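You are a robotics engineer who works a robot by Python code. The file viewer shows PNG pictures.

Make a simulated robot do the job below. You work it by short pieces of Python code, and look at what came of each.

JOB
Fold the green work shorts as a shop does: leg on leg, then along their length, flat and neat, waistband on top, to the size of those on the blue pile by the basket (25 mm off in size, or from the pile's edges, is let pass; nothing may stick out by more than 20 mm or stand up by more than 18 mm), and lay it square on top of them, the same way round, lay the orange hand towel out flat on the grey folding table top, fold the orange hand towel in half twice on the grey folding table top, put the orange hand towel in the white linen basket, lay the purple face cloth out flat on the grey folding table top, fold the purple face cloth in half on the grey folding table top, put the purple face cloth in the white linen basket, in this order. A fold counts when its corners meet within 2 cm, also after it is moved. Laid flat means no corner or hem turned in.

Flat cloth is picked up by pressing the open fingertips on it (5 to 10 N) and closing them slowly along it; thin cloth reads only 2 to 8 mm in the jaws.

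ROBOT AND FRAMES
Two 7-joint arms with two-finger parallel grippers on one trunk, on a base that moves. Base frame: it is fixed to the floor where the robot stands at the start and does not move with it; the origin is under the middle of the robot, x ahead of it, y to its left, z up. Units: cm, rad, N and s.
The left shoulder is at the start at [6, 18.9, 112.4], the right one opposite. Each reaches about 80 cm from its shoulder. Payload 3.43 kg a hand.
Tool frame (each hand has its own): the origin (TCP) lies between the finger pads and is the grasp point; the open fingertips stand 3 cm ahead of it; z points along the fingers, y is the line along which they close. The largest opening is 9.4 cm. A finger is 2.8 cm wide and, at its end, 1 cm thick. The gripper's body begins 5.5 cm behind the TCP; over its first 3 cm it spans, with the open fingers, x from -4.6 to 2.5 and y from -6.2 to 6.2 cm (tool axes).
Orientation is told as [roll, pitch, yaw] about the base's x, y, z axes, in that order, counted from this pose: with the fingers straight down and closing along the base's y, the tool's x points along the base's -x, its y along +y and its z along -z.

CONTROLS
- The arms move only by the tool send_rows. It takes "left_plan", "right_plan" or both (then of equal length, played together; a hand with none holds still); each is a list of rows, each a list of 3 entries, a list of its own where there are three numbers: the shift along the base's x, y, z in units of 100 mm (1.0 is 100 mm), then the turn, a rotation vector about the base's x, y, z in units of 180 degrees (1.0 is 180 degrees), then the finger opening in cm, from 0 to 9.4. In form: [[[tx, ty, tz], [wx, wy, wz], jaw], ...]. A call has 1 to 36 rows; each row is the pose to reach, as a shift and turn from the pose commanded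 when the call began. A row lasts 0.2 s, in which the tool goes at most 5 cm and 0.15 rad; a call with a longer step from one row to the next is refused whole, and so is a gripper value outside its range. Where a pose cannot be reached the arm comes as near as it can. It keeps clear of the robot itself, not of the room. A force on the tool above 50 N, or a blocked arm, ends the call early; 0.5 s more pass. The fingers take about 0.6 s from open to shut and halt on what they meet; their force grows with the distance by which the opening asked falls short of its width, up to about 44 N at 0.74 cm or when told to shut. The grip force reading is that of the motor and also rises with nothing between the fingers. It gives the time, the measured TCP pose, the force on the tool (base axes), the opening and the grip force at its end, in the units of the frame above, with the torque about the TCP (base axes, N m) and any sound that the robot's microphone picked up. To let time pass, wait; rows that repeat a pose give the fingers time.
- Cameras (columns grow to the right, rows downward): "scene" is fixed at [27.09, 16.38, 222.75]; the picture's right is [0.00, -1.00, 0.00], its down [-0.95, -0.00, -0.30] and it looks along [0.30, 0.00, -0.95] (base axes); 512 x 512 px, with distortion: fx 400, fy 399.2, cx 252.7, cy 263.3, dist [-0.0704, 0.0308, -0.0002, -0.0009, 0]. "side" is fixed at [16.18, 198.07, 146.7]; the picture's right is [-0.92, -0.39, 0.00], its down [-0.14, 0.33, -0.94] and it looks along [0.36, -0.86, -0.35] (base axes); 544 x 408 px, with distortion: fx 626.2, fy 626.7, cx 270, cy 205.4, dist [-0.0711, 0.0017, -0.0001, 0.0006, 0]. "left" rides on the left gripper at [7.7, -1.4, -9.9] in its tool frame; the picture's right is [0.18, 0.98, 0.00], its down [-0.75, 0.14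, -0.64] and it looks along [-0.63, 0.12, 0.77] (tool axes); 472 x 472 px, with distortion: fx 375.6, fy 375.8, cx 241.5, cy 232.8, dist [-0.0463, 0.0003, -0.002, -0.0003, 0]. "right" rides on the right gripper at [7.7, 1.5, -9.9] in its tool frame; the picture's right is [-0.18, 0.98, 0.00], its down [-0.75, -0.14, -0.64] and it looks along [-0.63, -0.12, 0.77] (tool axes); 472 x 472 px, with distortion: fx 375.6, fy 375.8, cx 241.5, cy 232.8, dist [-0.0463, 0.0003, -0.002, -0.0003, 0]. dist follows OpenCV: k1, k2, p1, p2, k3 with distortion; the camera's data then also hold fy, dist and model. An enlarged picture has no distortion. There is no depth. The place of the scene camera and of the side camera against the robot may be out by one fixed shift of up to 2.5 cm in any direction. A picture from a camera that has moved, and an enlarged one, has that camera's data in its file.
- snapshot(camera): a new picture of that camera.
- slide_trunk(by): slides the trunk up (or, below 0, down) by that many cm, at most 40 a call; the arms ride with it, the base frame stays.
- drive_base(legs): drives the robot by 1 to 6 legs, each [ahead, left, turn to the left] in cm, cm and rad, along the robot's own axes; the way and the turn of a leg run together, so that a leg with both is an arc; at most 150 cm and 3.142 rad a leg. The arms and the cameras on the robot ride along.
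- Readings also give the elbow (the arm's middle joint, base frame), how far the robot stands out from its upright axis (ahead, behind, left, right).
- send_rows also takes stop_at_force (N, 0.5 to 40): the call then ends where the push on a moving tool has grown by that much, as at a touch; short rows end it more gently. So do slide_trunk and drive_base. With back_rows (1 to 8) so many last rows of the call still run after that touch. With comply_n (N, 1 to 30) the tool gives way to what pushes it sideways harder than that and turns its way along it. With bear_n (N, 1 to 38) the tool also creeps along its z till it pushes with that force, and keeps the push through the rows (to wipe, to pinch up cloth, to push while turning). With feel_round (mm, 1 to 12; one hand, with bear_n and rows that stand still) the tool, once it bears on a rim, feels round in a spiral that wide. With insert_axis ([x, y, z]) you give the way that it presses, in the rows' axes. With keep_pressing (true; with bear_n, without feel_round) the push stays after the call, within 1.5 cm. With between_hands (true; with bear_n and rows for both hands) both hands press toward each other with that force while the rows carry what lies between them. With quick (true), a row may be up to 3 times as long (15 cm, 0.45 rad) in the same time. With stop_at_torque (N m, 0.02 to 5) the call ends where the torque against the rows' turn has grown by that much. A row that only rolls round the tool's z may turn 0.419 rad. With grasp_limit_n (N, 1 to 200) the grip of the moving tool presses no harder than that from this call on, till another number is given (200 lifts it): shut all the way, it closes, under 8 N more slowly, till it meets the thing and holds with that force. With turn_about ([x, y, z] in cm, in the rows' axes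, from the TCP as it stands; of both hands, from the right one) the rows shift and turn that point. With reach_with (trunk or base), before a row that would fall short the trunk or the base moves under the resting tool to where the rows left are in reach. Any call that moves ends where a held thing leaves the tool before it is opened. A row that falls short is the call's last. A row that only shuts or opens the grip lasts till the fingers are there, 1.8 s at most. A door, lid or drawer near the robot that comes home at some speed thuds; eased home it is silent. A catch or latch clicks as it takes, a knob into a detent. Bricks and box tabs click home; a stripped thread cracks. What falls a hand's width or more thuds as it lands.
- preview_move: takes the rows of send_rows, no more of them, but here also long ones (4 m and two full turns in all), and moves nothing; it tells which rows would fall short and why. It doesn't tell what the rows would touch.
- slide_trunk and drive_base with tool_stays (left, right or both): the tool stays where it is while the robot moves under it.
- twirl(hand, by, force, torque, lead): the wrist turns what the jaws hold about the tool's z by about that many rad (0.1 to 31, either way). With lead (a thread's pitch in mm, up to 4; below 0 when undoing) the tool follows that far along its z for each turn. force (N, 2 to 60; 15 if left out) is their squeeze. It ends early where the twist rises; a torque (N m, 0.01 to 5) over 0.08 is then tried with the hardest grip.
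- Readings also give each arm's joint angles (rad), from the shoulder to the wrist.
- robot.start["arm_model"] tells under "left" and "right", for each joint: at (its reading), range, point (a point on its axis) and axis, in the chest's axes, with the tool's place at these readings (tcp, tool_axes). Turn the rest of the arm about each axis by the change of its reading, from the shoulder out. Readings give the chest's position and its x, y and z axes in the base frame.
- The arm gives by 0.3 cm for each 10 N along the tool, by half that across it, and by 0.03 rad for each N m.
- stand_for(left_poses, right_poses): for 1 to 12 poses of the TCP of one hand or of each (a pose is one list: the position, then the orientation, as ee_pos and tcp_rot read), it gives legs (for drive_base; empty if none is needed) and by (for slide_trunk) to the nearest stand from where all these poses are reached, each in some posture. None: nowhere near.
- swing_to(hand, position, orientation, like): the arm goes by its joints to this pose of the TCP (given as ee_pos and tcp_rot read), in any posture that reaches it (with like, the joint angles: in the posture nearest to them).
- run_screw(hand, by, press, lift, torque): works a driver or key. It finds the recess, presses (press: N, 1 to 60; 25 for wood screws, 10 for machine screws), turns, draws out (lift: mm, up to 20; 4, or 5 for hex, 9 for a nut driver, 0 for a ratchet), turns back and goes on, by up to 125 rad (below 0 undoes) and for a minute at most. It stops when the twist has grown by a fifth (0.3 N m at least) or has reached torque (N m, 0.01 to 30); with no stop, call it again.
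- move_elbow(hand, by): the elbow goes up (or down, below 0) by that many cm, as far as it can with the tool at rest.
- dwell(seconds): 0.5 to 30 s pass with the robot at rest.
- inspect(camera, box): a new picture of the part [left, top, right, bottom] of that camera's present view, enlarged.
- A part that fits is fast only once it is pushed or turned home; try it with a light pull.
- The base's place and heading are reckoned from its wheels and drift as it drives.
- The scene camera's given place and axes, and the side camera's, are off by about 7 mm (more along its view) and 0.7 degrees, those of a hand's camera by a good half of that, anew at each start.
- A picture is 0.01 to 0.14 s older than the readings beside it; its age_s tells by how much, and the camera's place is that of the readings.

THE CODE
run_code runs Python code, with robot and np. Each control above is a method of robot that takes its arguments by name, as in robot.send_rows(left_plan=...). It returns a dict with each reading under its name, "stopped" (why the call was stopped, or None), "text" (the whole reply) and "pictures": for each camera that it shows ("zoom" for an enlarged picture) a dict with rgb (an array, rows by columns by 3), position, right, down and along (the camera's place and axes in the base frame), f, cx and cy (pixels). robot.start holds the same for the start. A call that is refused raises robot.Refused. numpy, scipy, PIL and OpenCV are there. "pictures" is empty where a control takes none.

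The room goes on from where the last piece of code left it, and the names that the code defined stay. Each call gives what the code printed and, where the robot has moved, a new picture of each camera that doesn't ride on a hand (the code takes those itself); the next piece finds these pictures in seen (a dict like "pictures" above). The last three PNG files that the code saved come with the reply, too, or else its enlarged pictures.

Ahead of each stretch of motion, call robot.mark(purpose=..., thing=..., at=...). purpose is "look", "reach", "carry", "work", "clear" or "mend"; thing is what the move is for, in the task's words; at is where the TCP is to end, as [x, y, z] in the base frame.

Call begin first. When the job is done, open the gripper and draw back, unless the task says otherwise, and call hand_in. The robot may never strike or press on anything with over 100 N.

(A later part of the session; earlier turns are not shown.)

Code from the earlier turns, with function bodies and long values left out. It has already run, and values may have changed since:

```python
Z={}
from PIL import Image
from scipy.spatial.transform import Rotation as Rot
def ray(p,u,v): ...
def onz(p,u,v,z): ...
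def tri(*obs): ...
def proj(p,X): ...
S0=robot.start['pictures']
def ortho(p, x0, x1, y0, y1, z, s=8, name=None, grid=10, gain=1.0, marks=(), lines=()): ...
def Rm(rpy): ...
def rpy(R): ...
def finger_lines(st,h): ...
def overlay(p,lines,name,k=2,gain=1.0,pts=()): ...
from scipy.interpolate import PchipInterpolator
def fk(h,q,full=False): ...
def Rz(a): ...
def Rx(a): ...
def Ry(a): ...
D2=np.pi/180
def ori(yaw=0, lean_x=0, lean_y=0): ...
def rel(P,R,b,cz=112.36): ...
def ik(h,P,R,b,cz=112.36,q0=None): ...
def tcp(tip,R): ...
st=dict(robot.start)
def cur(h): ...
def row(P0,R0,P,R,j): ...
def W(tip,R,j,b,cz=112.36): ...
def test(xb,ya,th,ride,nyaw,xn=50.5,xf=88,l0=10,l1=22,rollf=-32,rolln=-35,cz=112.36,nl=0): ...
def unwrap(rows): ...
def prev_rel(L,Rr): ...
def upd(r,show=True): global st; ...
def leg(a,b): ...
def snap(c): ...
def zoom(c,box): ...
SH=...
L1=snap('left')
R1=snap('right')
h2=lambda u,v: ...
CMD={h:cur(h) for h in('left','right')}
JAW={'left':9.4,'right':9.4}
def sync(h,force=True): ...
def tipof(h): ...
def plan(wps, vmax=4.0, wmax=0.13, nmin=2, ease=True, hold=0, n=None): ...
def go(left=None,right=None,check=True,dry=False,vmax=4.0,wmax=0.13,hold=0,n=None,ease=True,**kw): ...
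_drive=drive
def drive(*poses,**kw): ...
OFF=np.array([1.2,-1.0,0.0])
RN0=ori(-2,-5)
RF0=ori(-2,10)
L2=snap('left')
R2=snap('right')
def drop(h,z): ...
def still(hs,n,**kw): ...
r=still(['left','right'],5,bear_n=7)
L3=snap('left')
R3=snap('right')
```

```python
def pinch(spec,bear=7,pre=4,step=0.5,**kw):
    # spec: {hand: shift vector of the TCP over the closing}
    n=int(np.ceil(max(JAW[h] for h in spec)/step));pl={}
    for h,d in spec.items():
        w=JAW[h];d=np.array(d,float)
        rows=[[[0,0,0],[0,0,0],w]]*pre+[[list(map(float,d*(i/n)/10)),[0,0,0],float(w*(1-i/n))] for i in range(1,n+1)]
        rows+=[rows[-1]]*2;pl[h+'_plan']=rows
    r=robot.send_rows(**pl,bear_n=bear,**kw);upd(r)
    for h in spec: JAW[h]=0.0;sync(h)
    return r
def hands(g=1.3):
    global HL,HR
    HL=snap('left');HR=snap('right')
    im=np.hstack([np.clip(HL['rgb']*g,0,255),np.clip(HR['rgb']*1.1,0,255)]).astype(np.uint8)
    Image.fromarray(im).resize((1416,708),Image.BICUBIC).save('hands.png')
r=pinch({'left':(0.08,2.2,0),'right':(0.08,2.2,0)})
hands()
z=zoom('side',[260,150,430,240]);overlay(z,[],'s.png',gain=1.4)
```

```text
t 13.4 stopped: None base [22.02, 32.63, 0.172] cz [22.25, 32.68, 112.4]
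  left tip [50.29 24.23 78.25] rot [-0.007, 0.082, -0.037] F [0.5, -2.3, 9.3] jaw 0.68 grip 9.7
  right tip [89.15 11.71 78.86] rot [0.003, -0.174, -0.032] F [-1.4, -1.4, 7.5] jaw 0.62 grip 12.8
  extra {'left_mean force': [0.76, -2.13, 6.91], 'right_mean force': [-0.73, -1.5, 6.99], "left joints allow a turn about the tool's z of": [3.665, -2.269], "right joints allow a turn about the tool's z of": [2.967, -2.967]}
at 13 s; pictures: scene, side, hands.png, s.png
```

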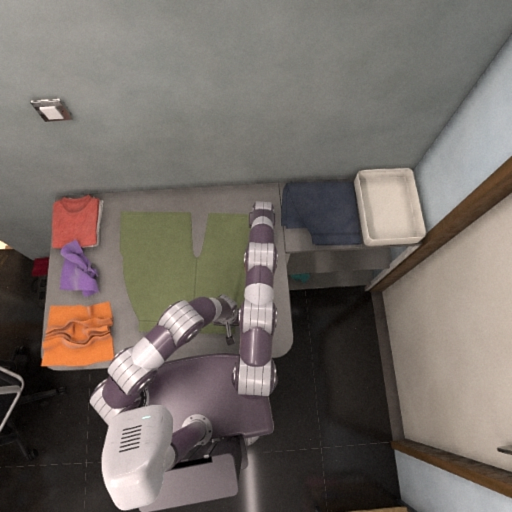

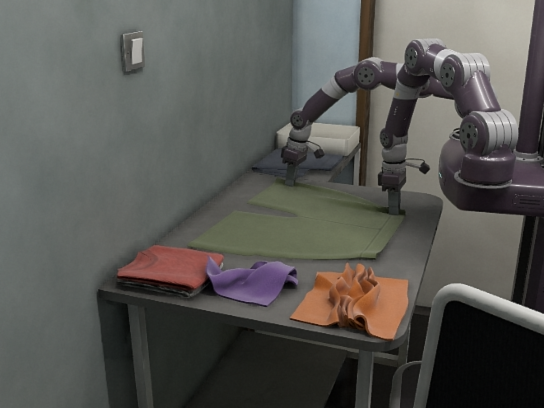

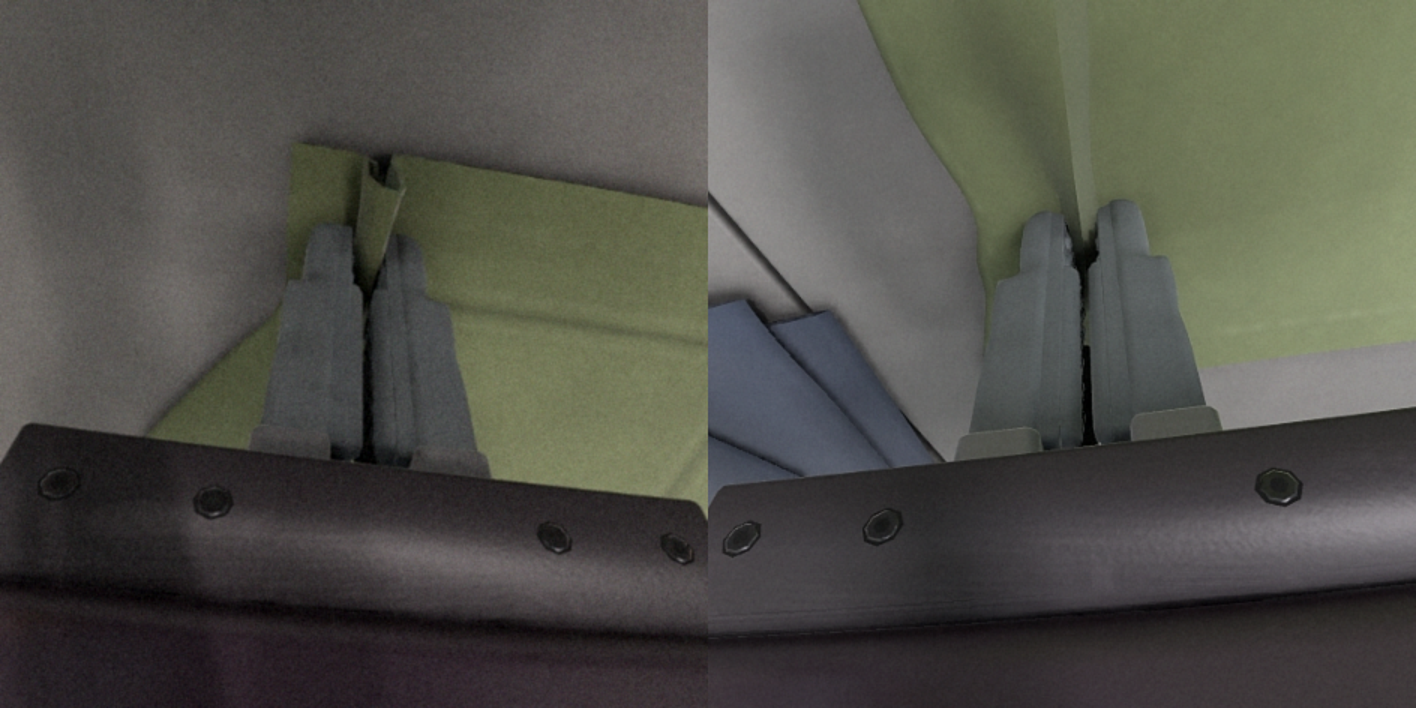

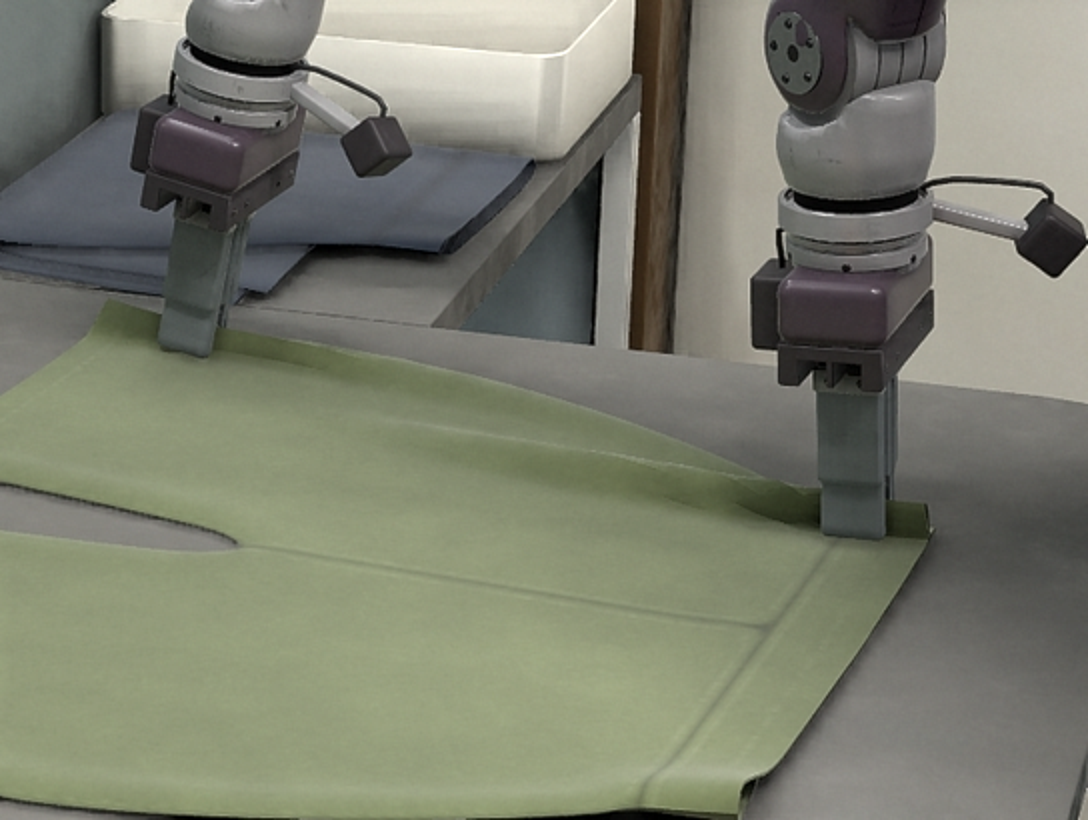

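```python
zt=78.5
ycn,ycf=37.75,36.85
nA=[((50.3,24.6,zt+3.0),ori(-2,-4,-3),0),((50.35,26.2,zt+6.5),ori(-2,-2,-7),0),((50.4,ycn-8.5,zt+9.7),ori(-2,0,-12),0)]
fA=[((89.15,12.6,zt+5.8),ori(-2,12,-2),0),((89.2,16.2,zt+13.3),ori(-2,16,-5),0),((89.3,ycf-12,zt+21.5),ori(-2,20,-8),0)]
bx,by,bt=22.25,32.68,st['robot x, y, heading'][2]
A=(bx,by,bt);B1=(bx,by+15,bt);B2=(bx,by+25,bt)
nB=[((50.6,ycn+10.3,zt+6.8),ori(-2,0,-25),0),((50.8,ycn+12.6,zt+2.0),ori(-2,0,-38),0),((51,ycn+20,zt+6),ori(-2,0,-38),0)]
fB=[((89.9,ycf+20,zt+13.5),ori(-2,24,-14),0),((90.2,ycf+24.2,zt+2.0),ori(-2,24,-18),0),((90,ycf+31,zt+6),ori(-2,28,-12),0)]
sh=lambda w,d:(np.array(w[0])+[0,d,0],w[1],w[2])
print(prev_rel([W(*w,A) for w in nA]+[W(*sh(nA[-1],15),B2)]+[W(*w,B2) for w in nB],[W(*w,A) for w in fA]+[W(*sh(fA[-1],25),B2)]+[W(*w,B2) for w in fB]))
robot.mark(purpose='work',thing='green work shorts',at=[90,61,83])
go(left=nA,right=fA,vmax=2.6)
hands()
z=zoom('side',[200,90,440,270]);overlay(z,[],'s.png',gain=1.4)
```

```text
left hand would fall short: row 4, 5 (row 4: the arm would meet the robot's body; short by 4.1 cm and 0.0 rad; another posture of the arm reaches the last pose; with reach_with the robot looks for a place from which the rows are in reach)
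t 16.9 stopped: None base [22.02, 32.63, 0.172] cz [22.39, 32.81, 112.35]
  left tip [50.21 29.46 87.85] rot [-0.199, -0.002, -0.036] F [1.2, 0.3, -0.2] jaw 0.65 grip 8.3
  right tip [89.24 24.96 99.56] rot [-0.127, -0.353, 0.007] F [-1.2, -0.4, -1.1] jaw 0.62 grip 12.6
  extra {"left joints allow a turn about the tool's z of": [3.316, -3.316], "right joints allow a turn about the tool's z of": [2.443, -3.316]}
at 17 s; pictures: scene, side, hands.png, s.png
```

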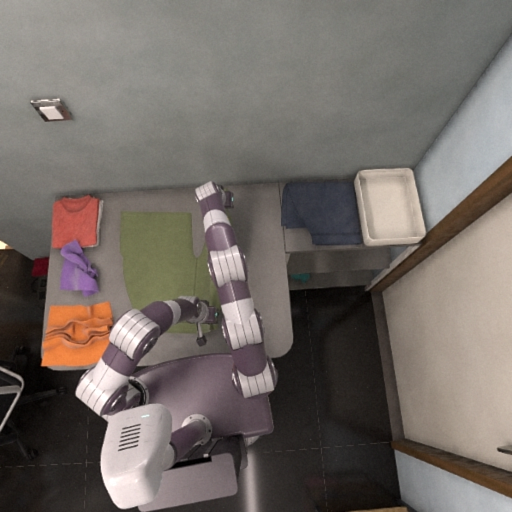

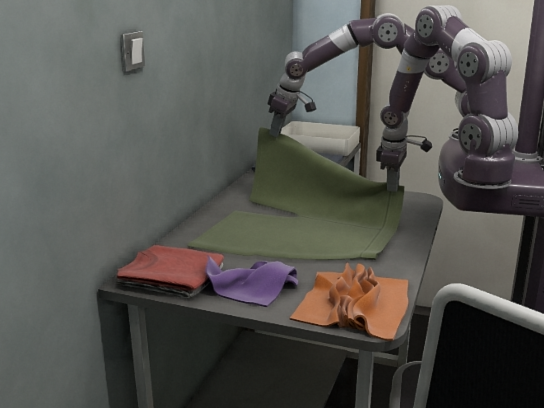

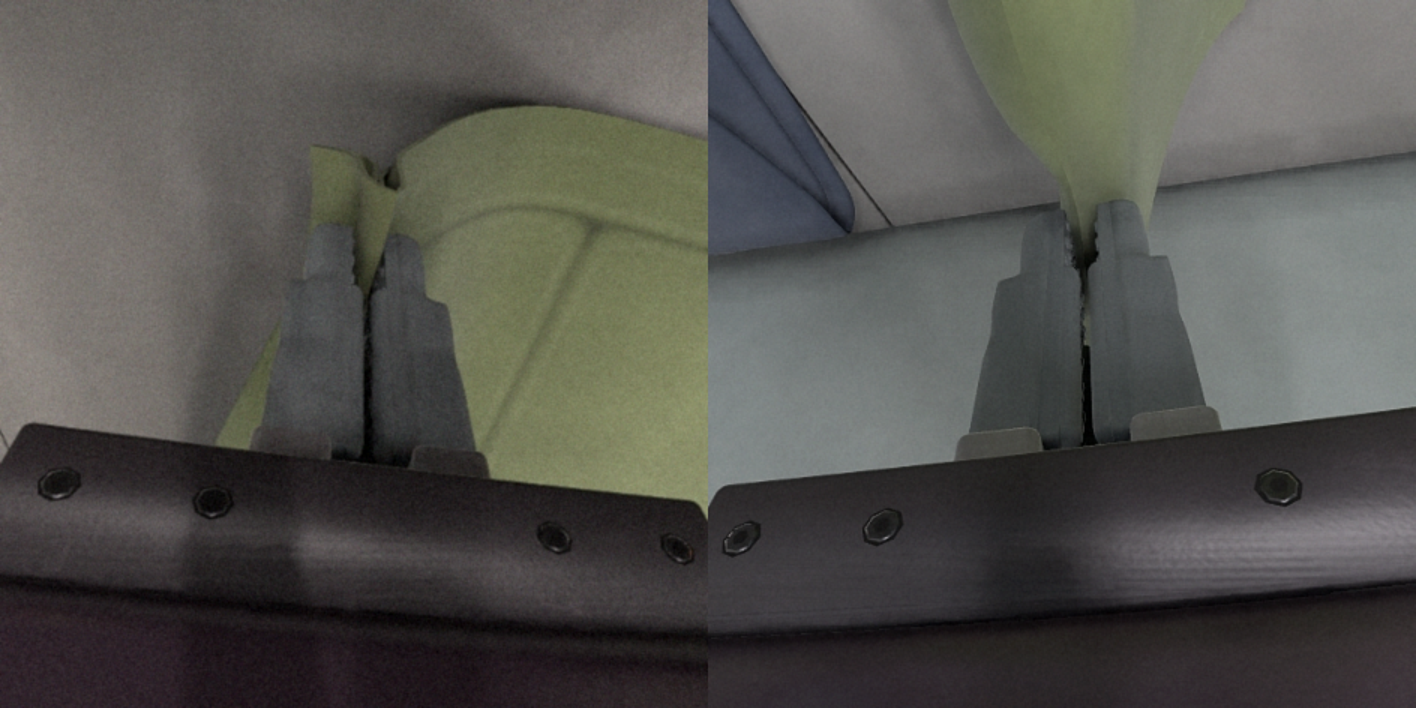

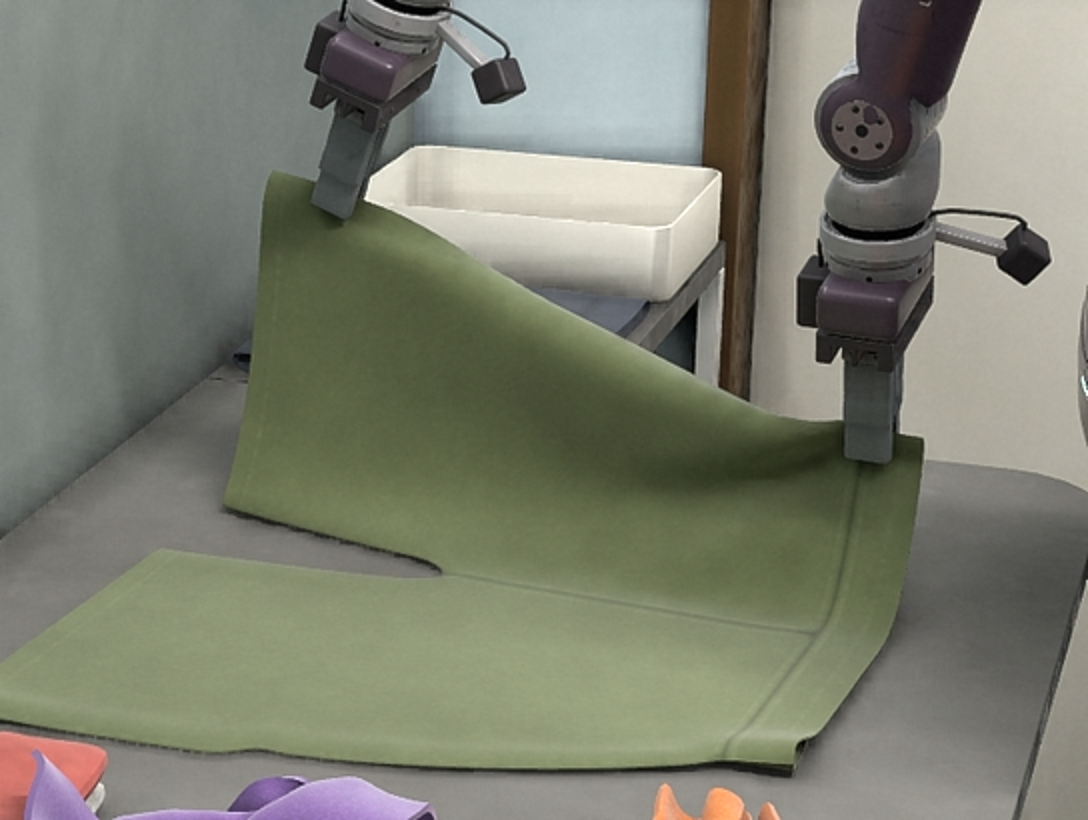

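```python
def fin(B2,nl=-4):
    nB=[((50.6,ycn+10.3,zt+6.8),ori(-2,nl,-25),0),((50.8,ycn+12.6,zt+2.0),ori(-2,nl,-38),0),((51,ycn+20,zt+6),ori(-2,nl,-38),0)]
    fB=[((89.9,ycf+20,zt+13.5),ori(-2,24,-14),0),((90.2,ycf+24.2,zt+2.0),ori(-2,24,-18),0),((90,ycf+31,zt+6),ori(-2,28,-12),0)]
    return nB,fB
for B2,rd in [((22.25,57.7,10),15),((22.25,57.7,10),18),((21.3,57.7,10),17),((21.3,56,10),17),((22.25,55,10),18)]:
    b=(B2[0],B2[1],B2[2]*D2);nB,fB=fin(b);ff=sh(fA[-1],B2[1]-by);ff=(ff[0]+[B2[0]-bx,0,0],ff[1],0)
    print(B2,rd,prev_rel([W(*sh(nA[-1],rd),b)]+[W(*w,b) for w in nB],[W(*ff,b)]+[W(*w,b) for w in fB]))
```

```text
(22.25, 57.7, 10) 15 left hand would fall short: row 1, 2 (row 1: the arm would meet the robot's body; short by 3.9 cm and 0.0 rad; another posture of the arm reaches the last pose; with reach_with the robot looks for a place from which the rows are in reach)
(22.25, 57.7, 10) 18 left hand would fall short: row 1 (row 1: the arm would meet the robot's body; short by 0.8 cm and 0.0 rad; another posture of the arm reaches the last pose; with reach_with the robot looks for a place from which the rows are in reach)
(21.3, 57.7, 10) 17 every row is in reach
(21.3, 56, 10) 17 right hand would fall short: row 4 (row 4: joint 6 at its end (1 is at the shoulder); short by 1.1 cm and 0.017 rad; no clear posture reaches the last pose from here; it does with the base 7.1 cm ahead and 7.1 to the left; it does with the tool turned by [0.454, 0.035, 0.244] rad about the base axes; with reach_with the robot looks for a place from which the rows are in reach)
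(22.25, 55, 10) 18 every row is in reach
at 17 s; pictures: scene, side
```

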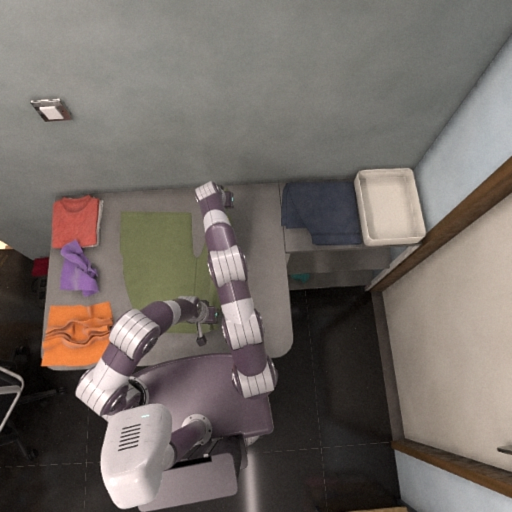

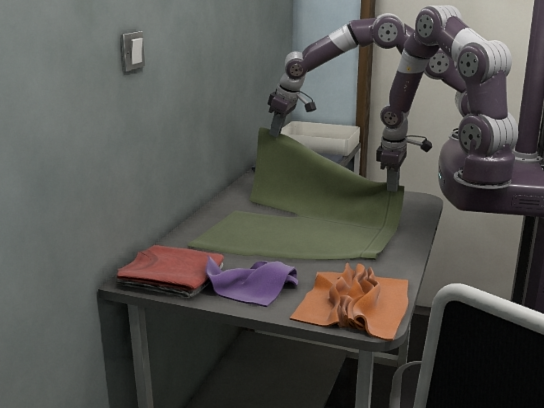

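```python
b0=st['robot x, y, heading']
drive((b0[0],b0[1]+17.5,b0[2]/D2))
b0=st['robot x, y, heading']
drive((b0[0],b0[1]+6,b0[2]/D2),tool_stays='left')
hands()
z=zoom('side',[170,90,430,285]);overlay(z,[],'s.png',gain=1.4)
z=zoom('scene',[105,175,295,365]);_=ortho(z,35,105,10,80,78.8,s=12,name='t.png',gain=1.2,grid=5,lines=[SH])
```

```text
t 19.2 stopped: None base [22.31, 50.73, 0.172] cz [22.38, 50.68, 112.37]
  left tip [50.22 47.29 87.85] rot [-0.204, -0.002, -0.037] F [0.9, 0.2, 0.1] jaw 0.65 grip 8.2
  right tip [89.28 42.74 99.62] rot [-0.133, -0.349, 0.009] F [-1.0, -0.2, -1.4] jaw 0.62 grip 12.3
t 21.3 stopped: None base [22.14, 56.57, 0.169] cz [22.37, 56.54, 112.36]
  left tip [50.19 47.17 87.84] rot [-0.201, -0.002, -0.038] F [1.2, 0.3, -0.4] jaw 0.65 grip 8.8
  right tip [89.27 48.56 99.62] rot [-0.131, -0.351, 0.007] F [-0.7, -0.5, -1.3] jaw 0.62 grip 12.2
at 22 s; pictures: scene, side, hands.png, s.png, t.png
```

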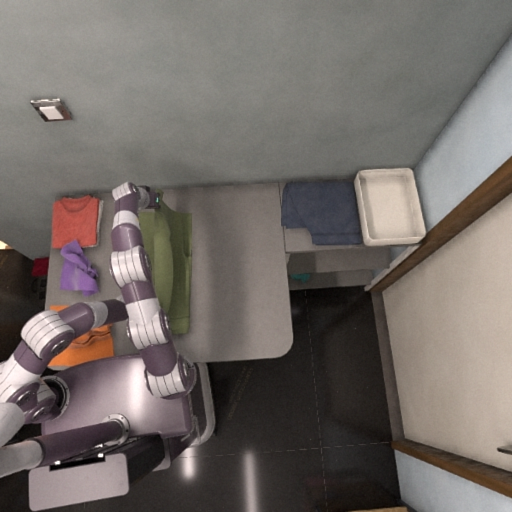

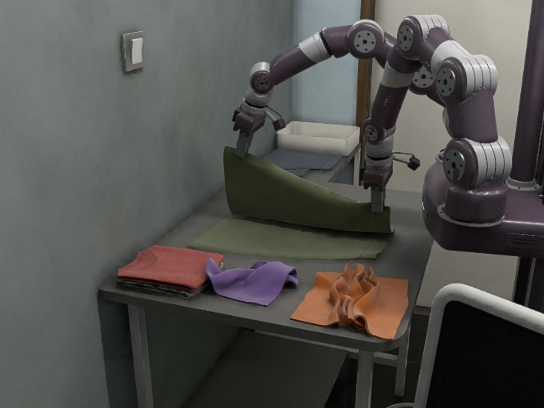

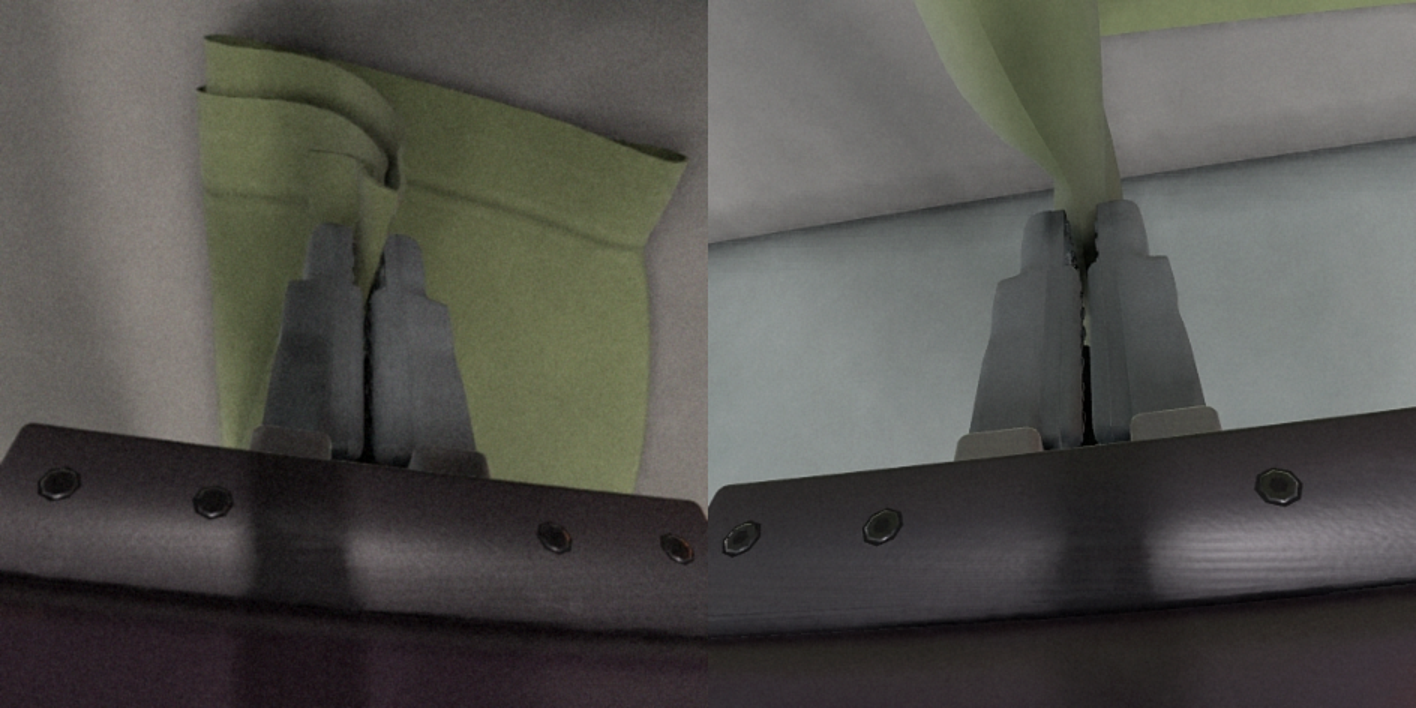

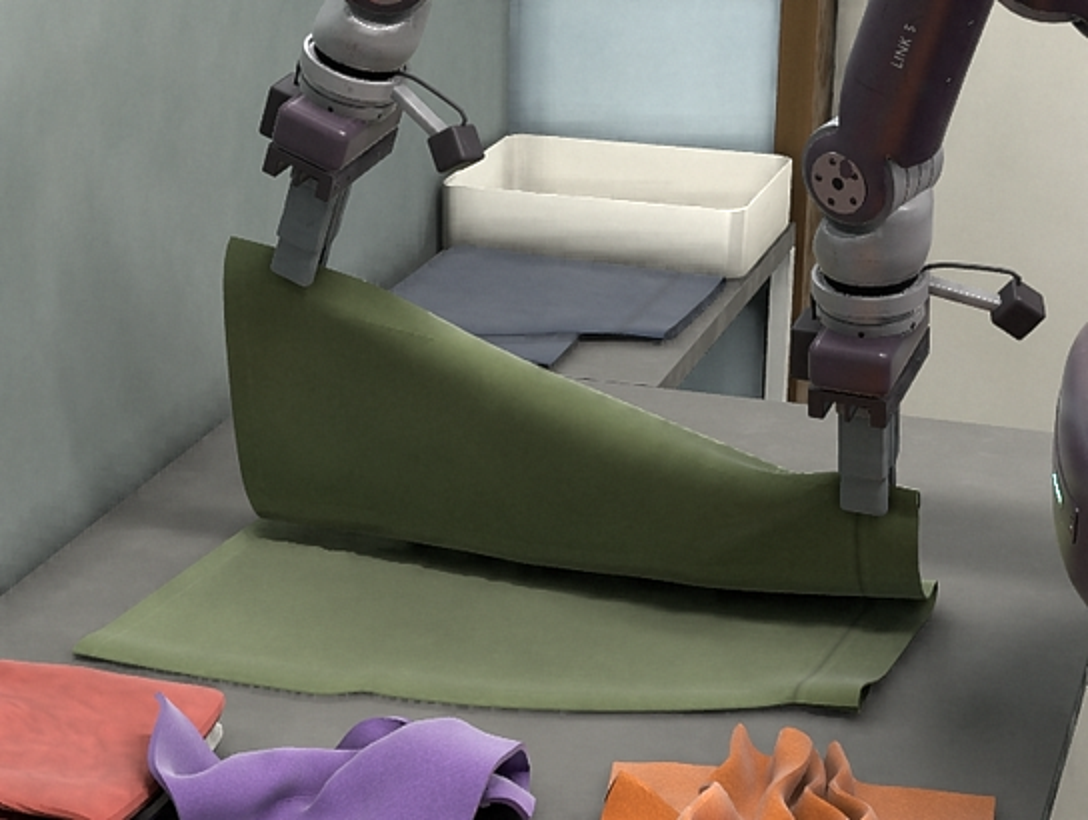

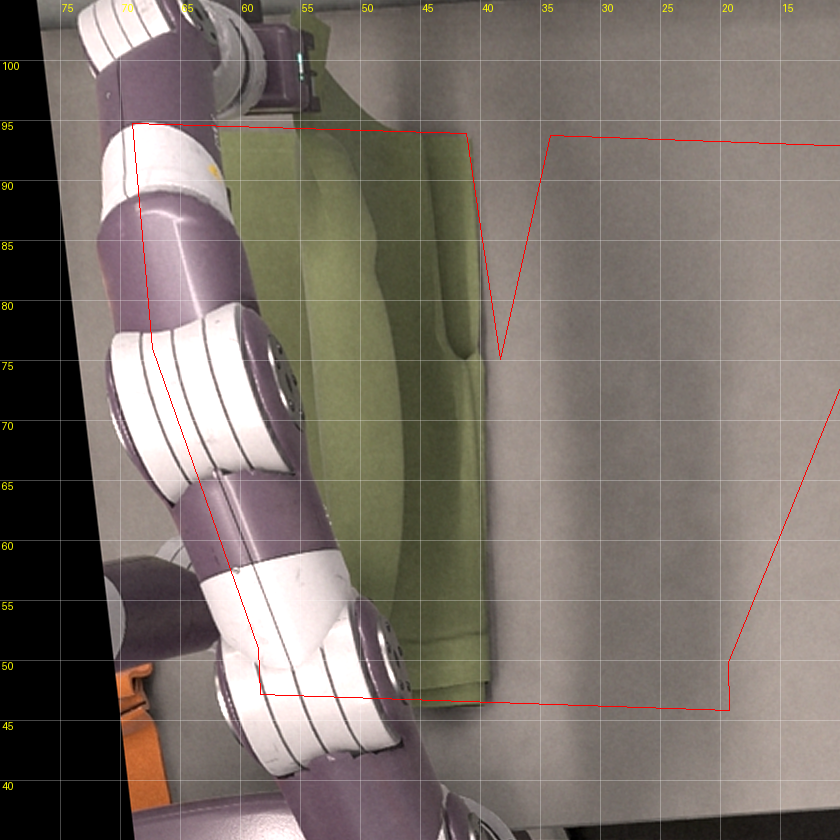

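```python
h15=lambda u,v:((u+.5)/1.5-.5,(v+.5)/1.5-.5)
print('waistL',onz(HL,*h15(686,157),79.2).round(2),'cam',onz(Z['sh_sc'],87,418,79.2).round(2))
print('seamL',onz(HL,*h15(645,247),78.8).round(2),'cam',onz(Z['sh_sc'],89,388,78.9).round(2))
def boxat(cam,P,r):
    p=S0[cam];u,v=proj(p,np.array(P));H,Wd=p['rgb'].shape[:2];a=r*Wd/H
    return [max(0,u-a),max(0,v-r),min(Wd,u+a),min(H,v+r)]
def chk(h,cam,name,r=30,off=None):
    off=OFF if off is None else off
    z=zoom(cam,boxat(cam,cur(h)[0]-off,r));overlay(z,[np.array(l)-off for l in finger_lines(st,h)],name,gain=1.4);return z
za=chk('right','side','a.png',22);zb=chk('right','scene','b.png',30);zc=chk('left','side','c.png',22)
```

```text
waistL [48.08 57.01 79.2 ] cam [46.99 58.26 79.2 ]
seamL [51.89 57.33 78.8 ] cam [51.09 58.45 78.9 ]
at 22 s; pictures: a.png, b.png, c.png
```

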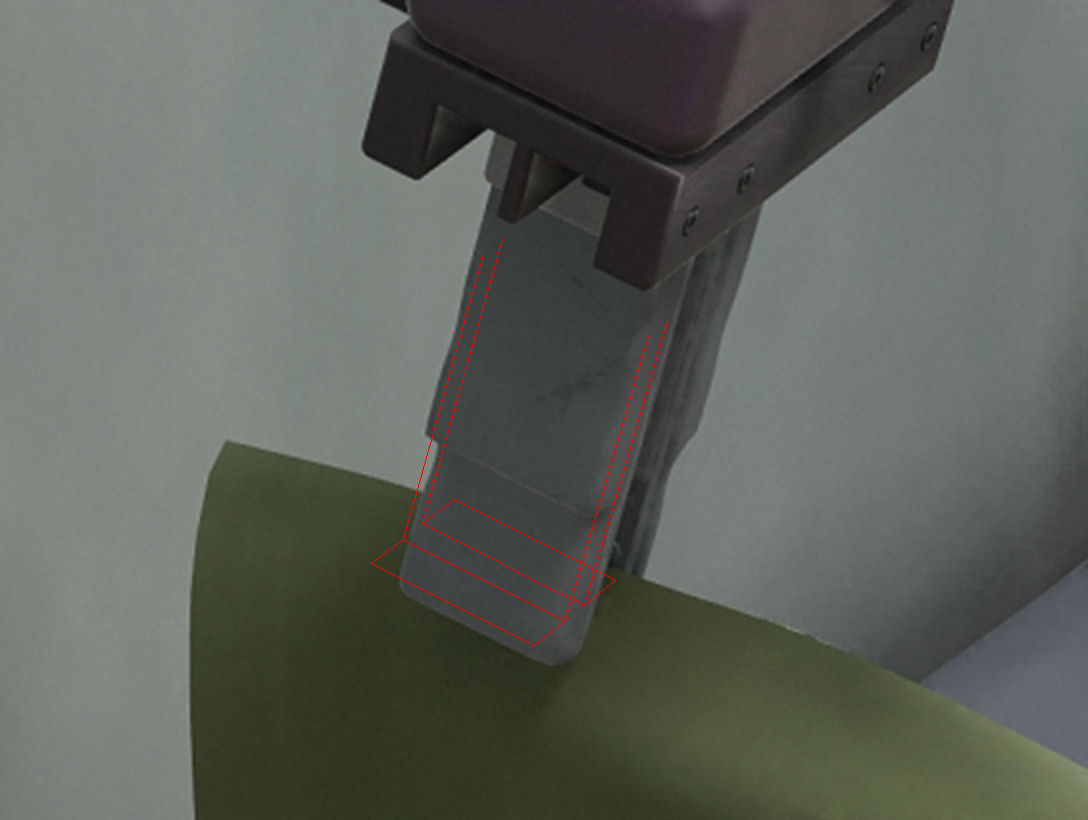

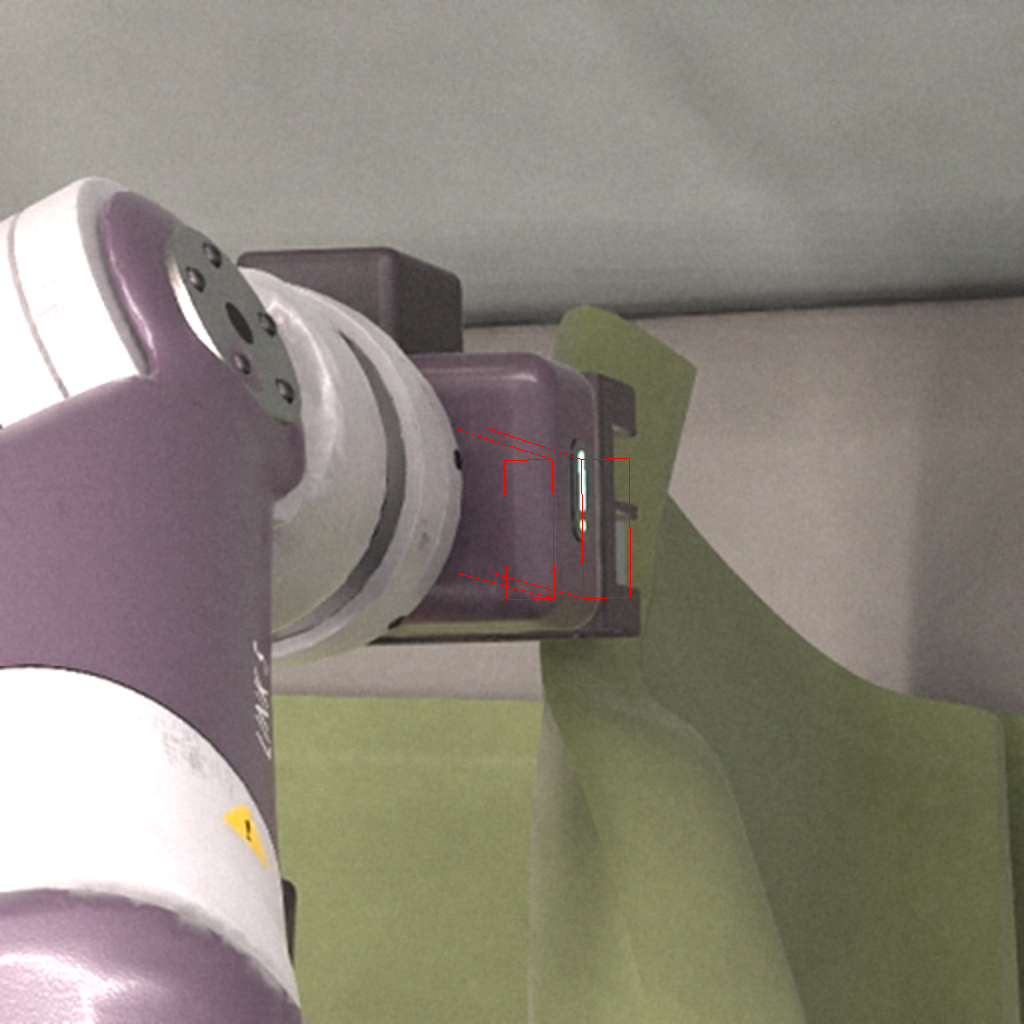

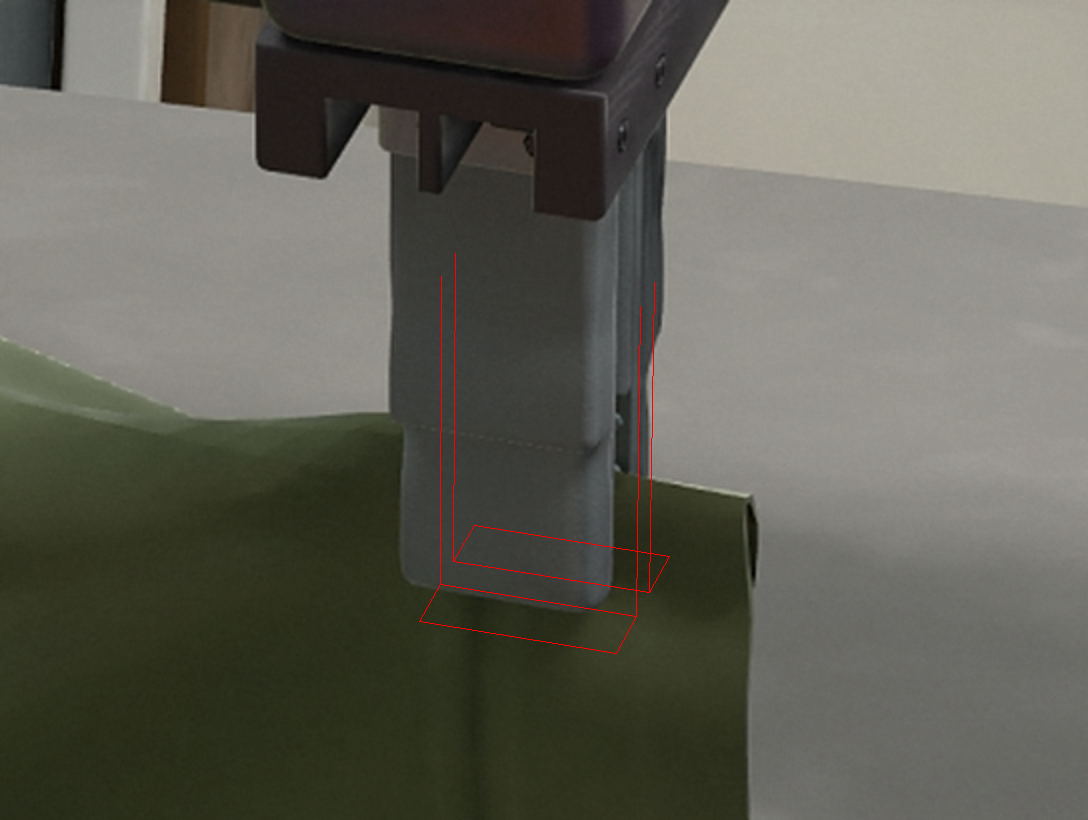

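```python
nB=[((50.6,49.3,zt+5.5),ori(-2,-3,-27),0),((50.9,50.3,79.9),ori(-2,-4,-42),0)]
fB=[((89.9,56.3,zt+12.5),ori(-2,23,-14),0),((90.3,60.3,80.7),ori(-2,24,-19),0)]
go(left=nB,right=fB,vmax=2.4)
def views(sbox=[170,120,430,315],area=(35,105,10,80),z=78.8,lines=(),s=12,cbox=None):
    global ZS,ZC
    ZS=zoom('side',sbox);overlay(ZS,[],'s.png',gain=1.4)
    x0,x1,y0,y1=area
    if cbox is None:
        uv=proj(S0['scene'],np.array([[x0,y0,z],[x0,y1,z],[x1,y0,z],[x1,y1,z]]));c=(uv.min(0)+uv.max(0))/2;r=(uv.max(0)-uv.min(0)).max()/2
        cbox=[max(0,c[0]-r),max(0,c[1]-r),min(512,c[0]+r),min(512,c[1]+r)]
    ZC=zoom('scene',cbox);ortho(ZC,*area,z,s=s,name='t.png',gain=1.25,grid=5,lines=lines)
hands();views(lines=[SH])
```

```text
t 24.4 stopped: None base [22.14, 56.57, 0.169] cz [22.36, 56.67, 112.43]
  left tip [50.87 50.43 79.98] rot [-0.733, 0.028, -0.068] F [0.7, 0.5, -0.3] jaw 0.65 grip 8.5
  right tip [90.23 60.4  80.74] rot [-0.346, -0.409, 0.112] F [-0.8, -1.1, 1.1] jaw 0.6 grip 11.6
  extra {"left joints allow a turn about the tool's z of": [1.92, -4.712], "right joints allow a turn about the tool's z of": [2.094, -3.84]}
at 24 s; pictures: scene, side, hands.png, s.png, t.png
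```

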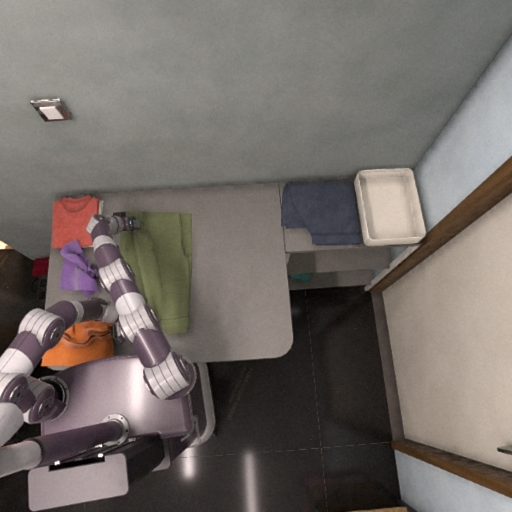

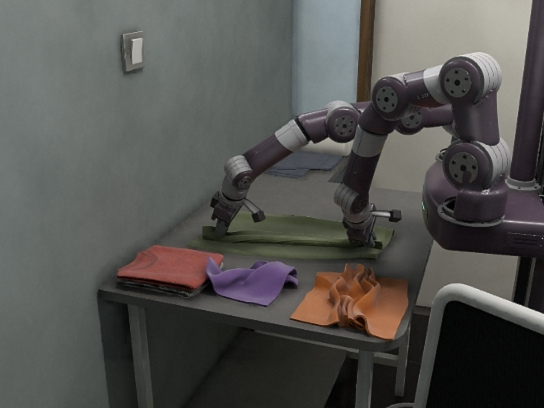

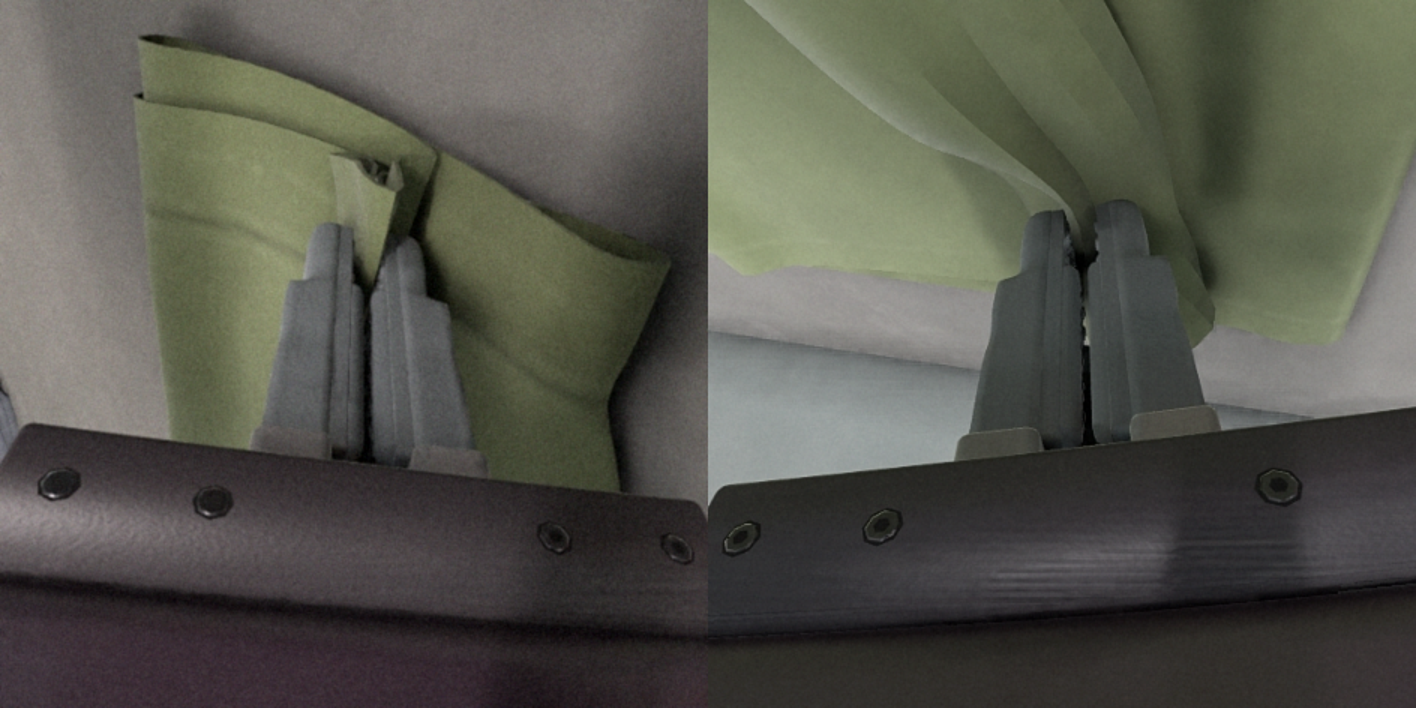

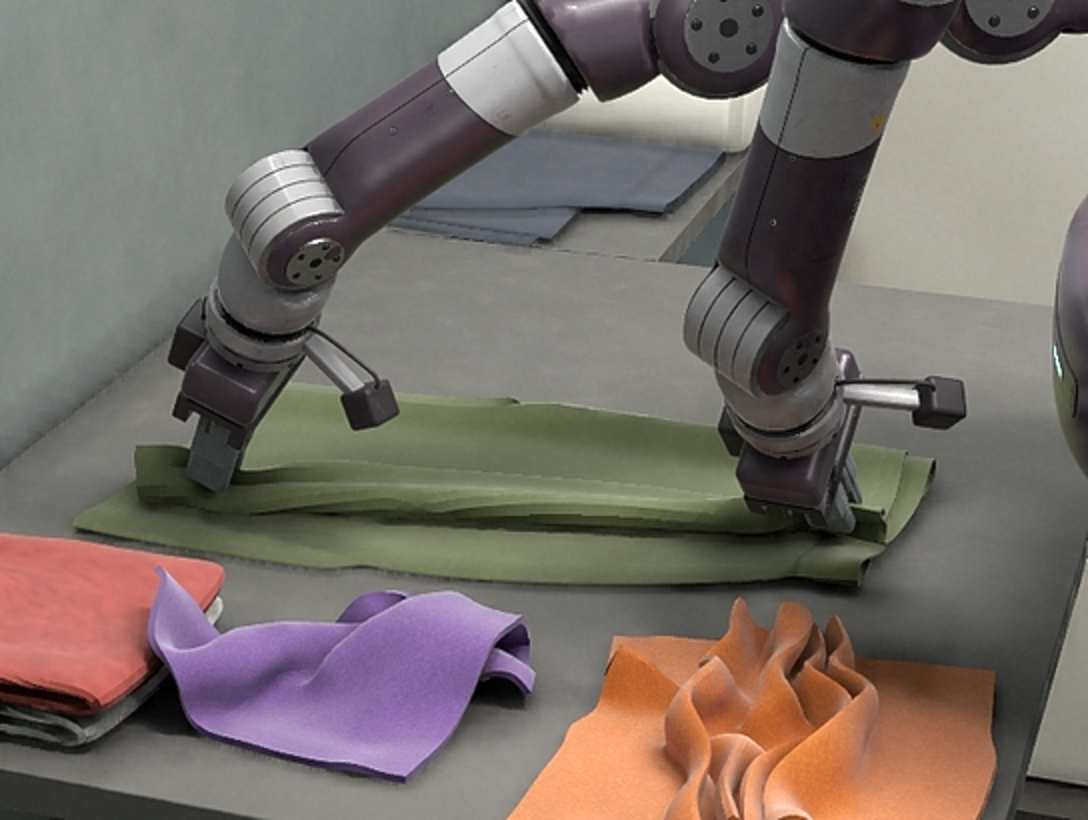

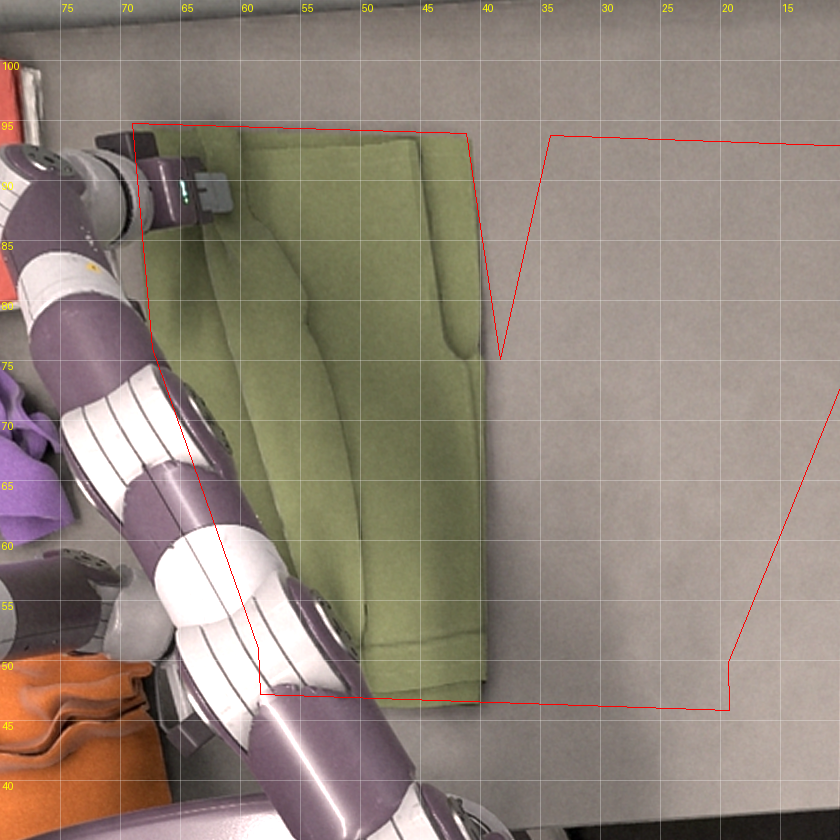

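```python
robot.mark(purpose='mend',thing='green work shorts',at=[89.5,40.5,103.5])
ycn,ycf=37.65,36.7
nB=[((50.7,ycn+8,zt+6.3),ori(-2,-5,-42),0),((50.5,ycn+2.3,zt+11.3),ori(-2,-7,-42),0)]
fB=[((89.9,ycf+14,zt+12.5),ori(-2,22,-16),0),((89.5,ycf+3.5,zt+22.3),ori(-2,20,-12),0)]
go(left=nB,right=fB,vmax=2.8)
hands();views(sbox=[170,90,430,285],lines=[SH])
```

```text
t 27.4 stopped: None base [22.14, 56.57, 0.169] cz [22.37, 56.53, 112.43]
  left tip [50.48 39.99 89.83] rot [-0.74, 0.068, -0.108] F [0.4, 0.2, -1.4] jaw 0.65 grip 7.9
  right tip [ 89.46  40.19 100.8 ] rot [-0.21, -0.346, 0.04] F [-0.8, 0.0, -1.0] jaw 0.6 grip 11.6
  extra {"left joints allow a turn about the tool's z of": [2.618, -4.014], "right joints allow a turn about the tool's z of": [2.618, -3.316]}
at 28 s; pictures: scene, side, hands.png, s.png, t.png
```

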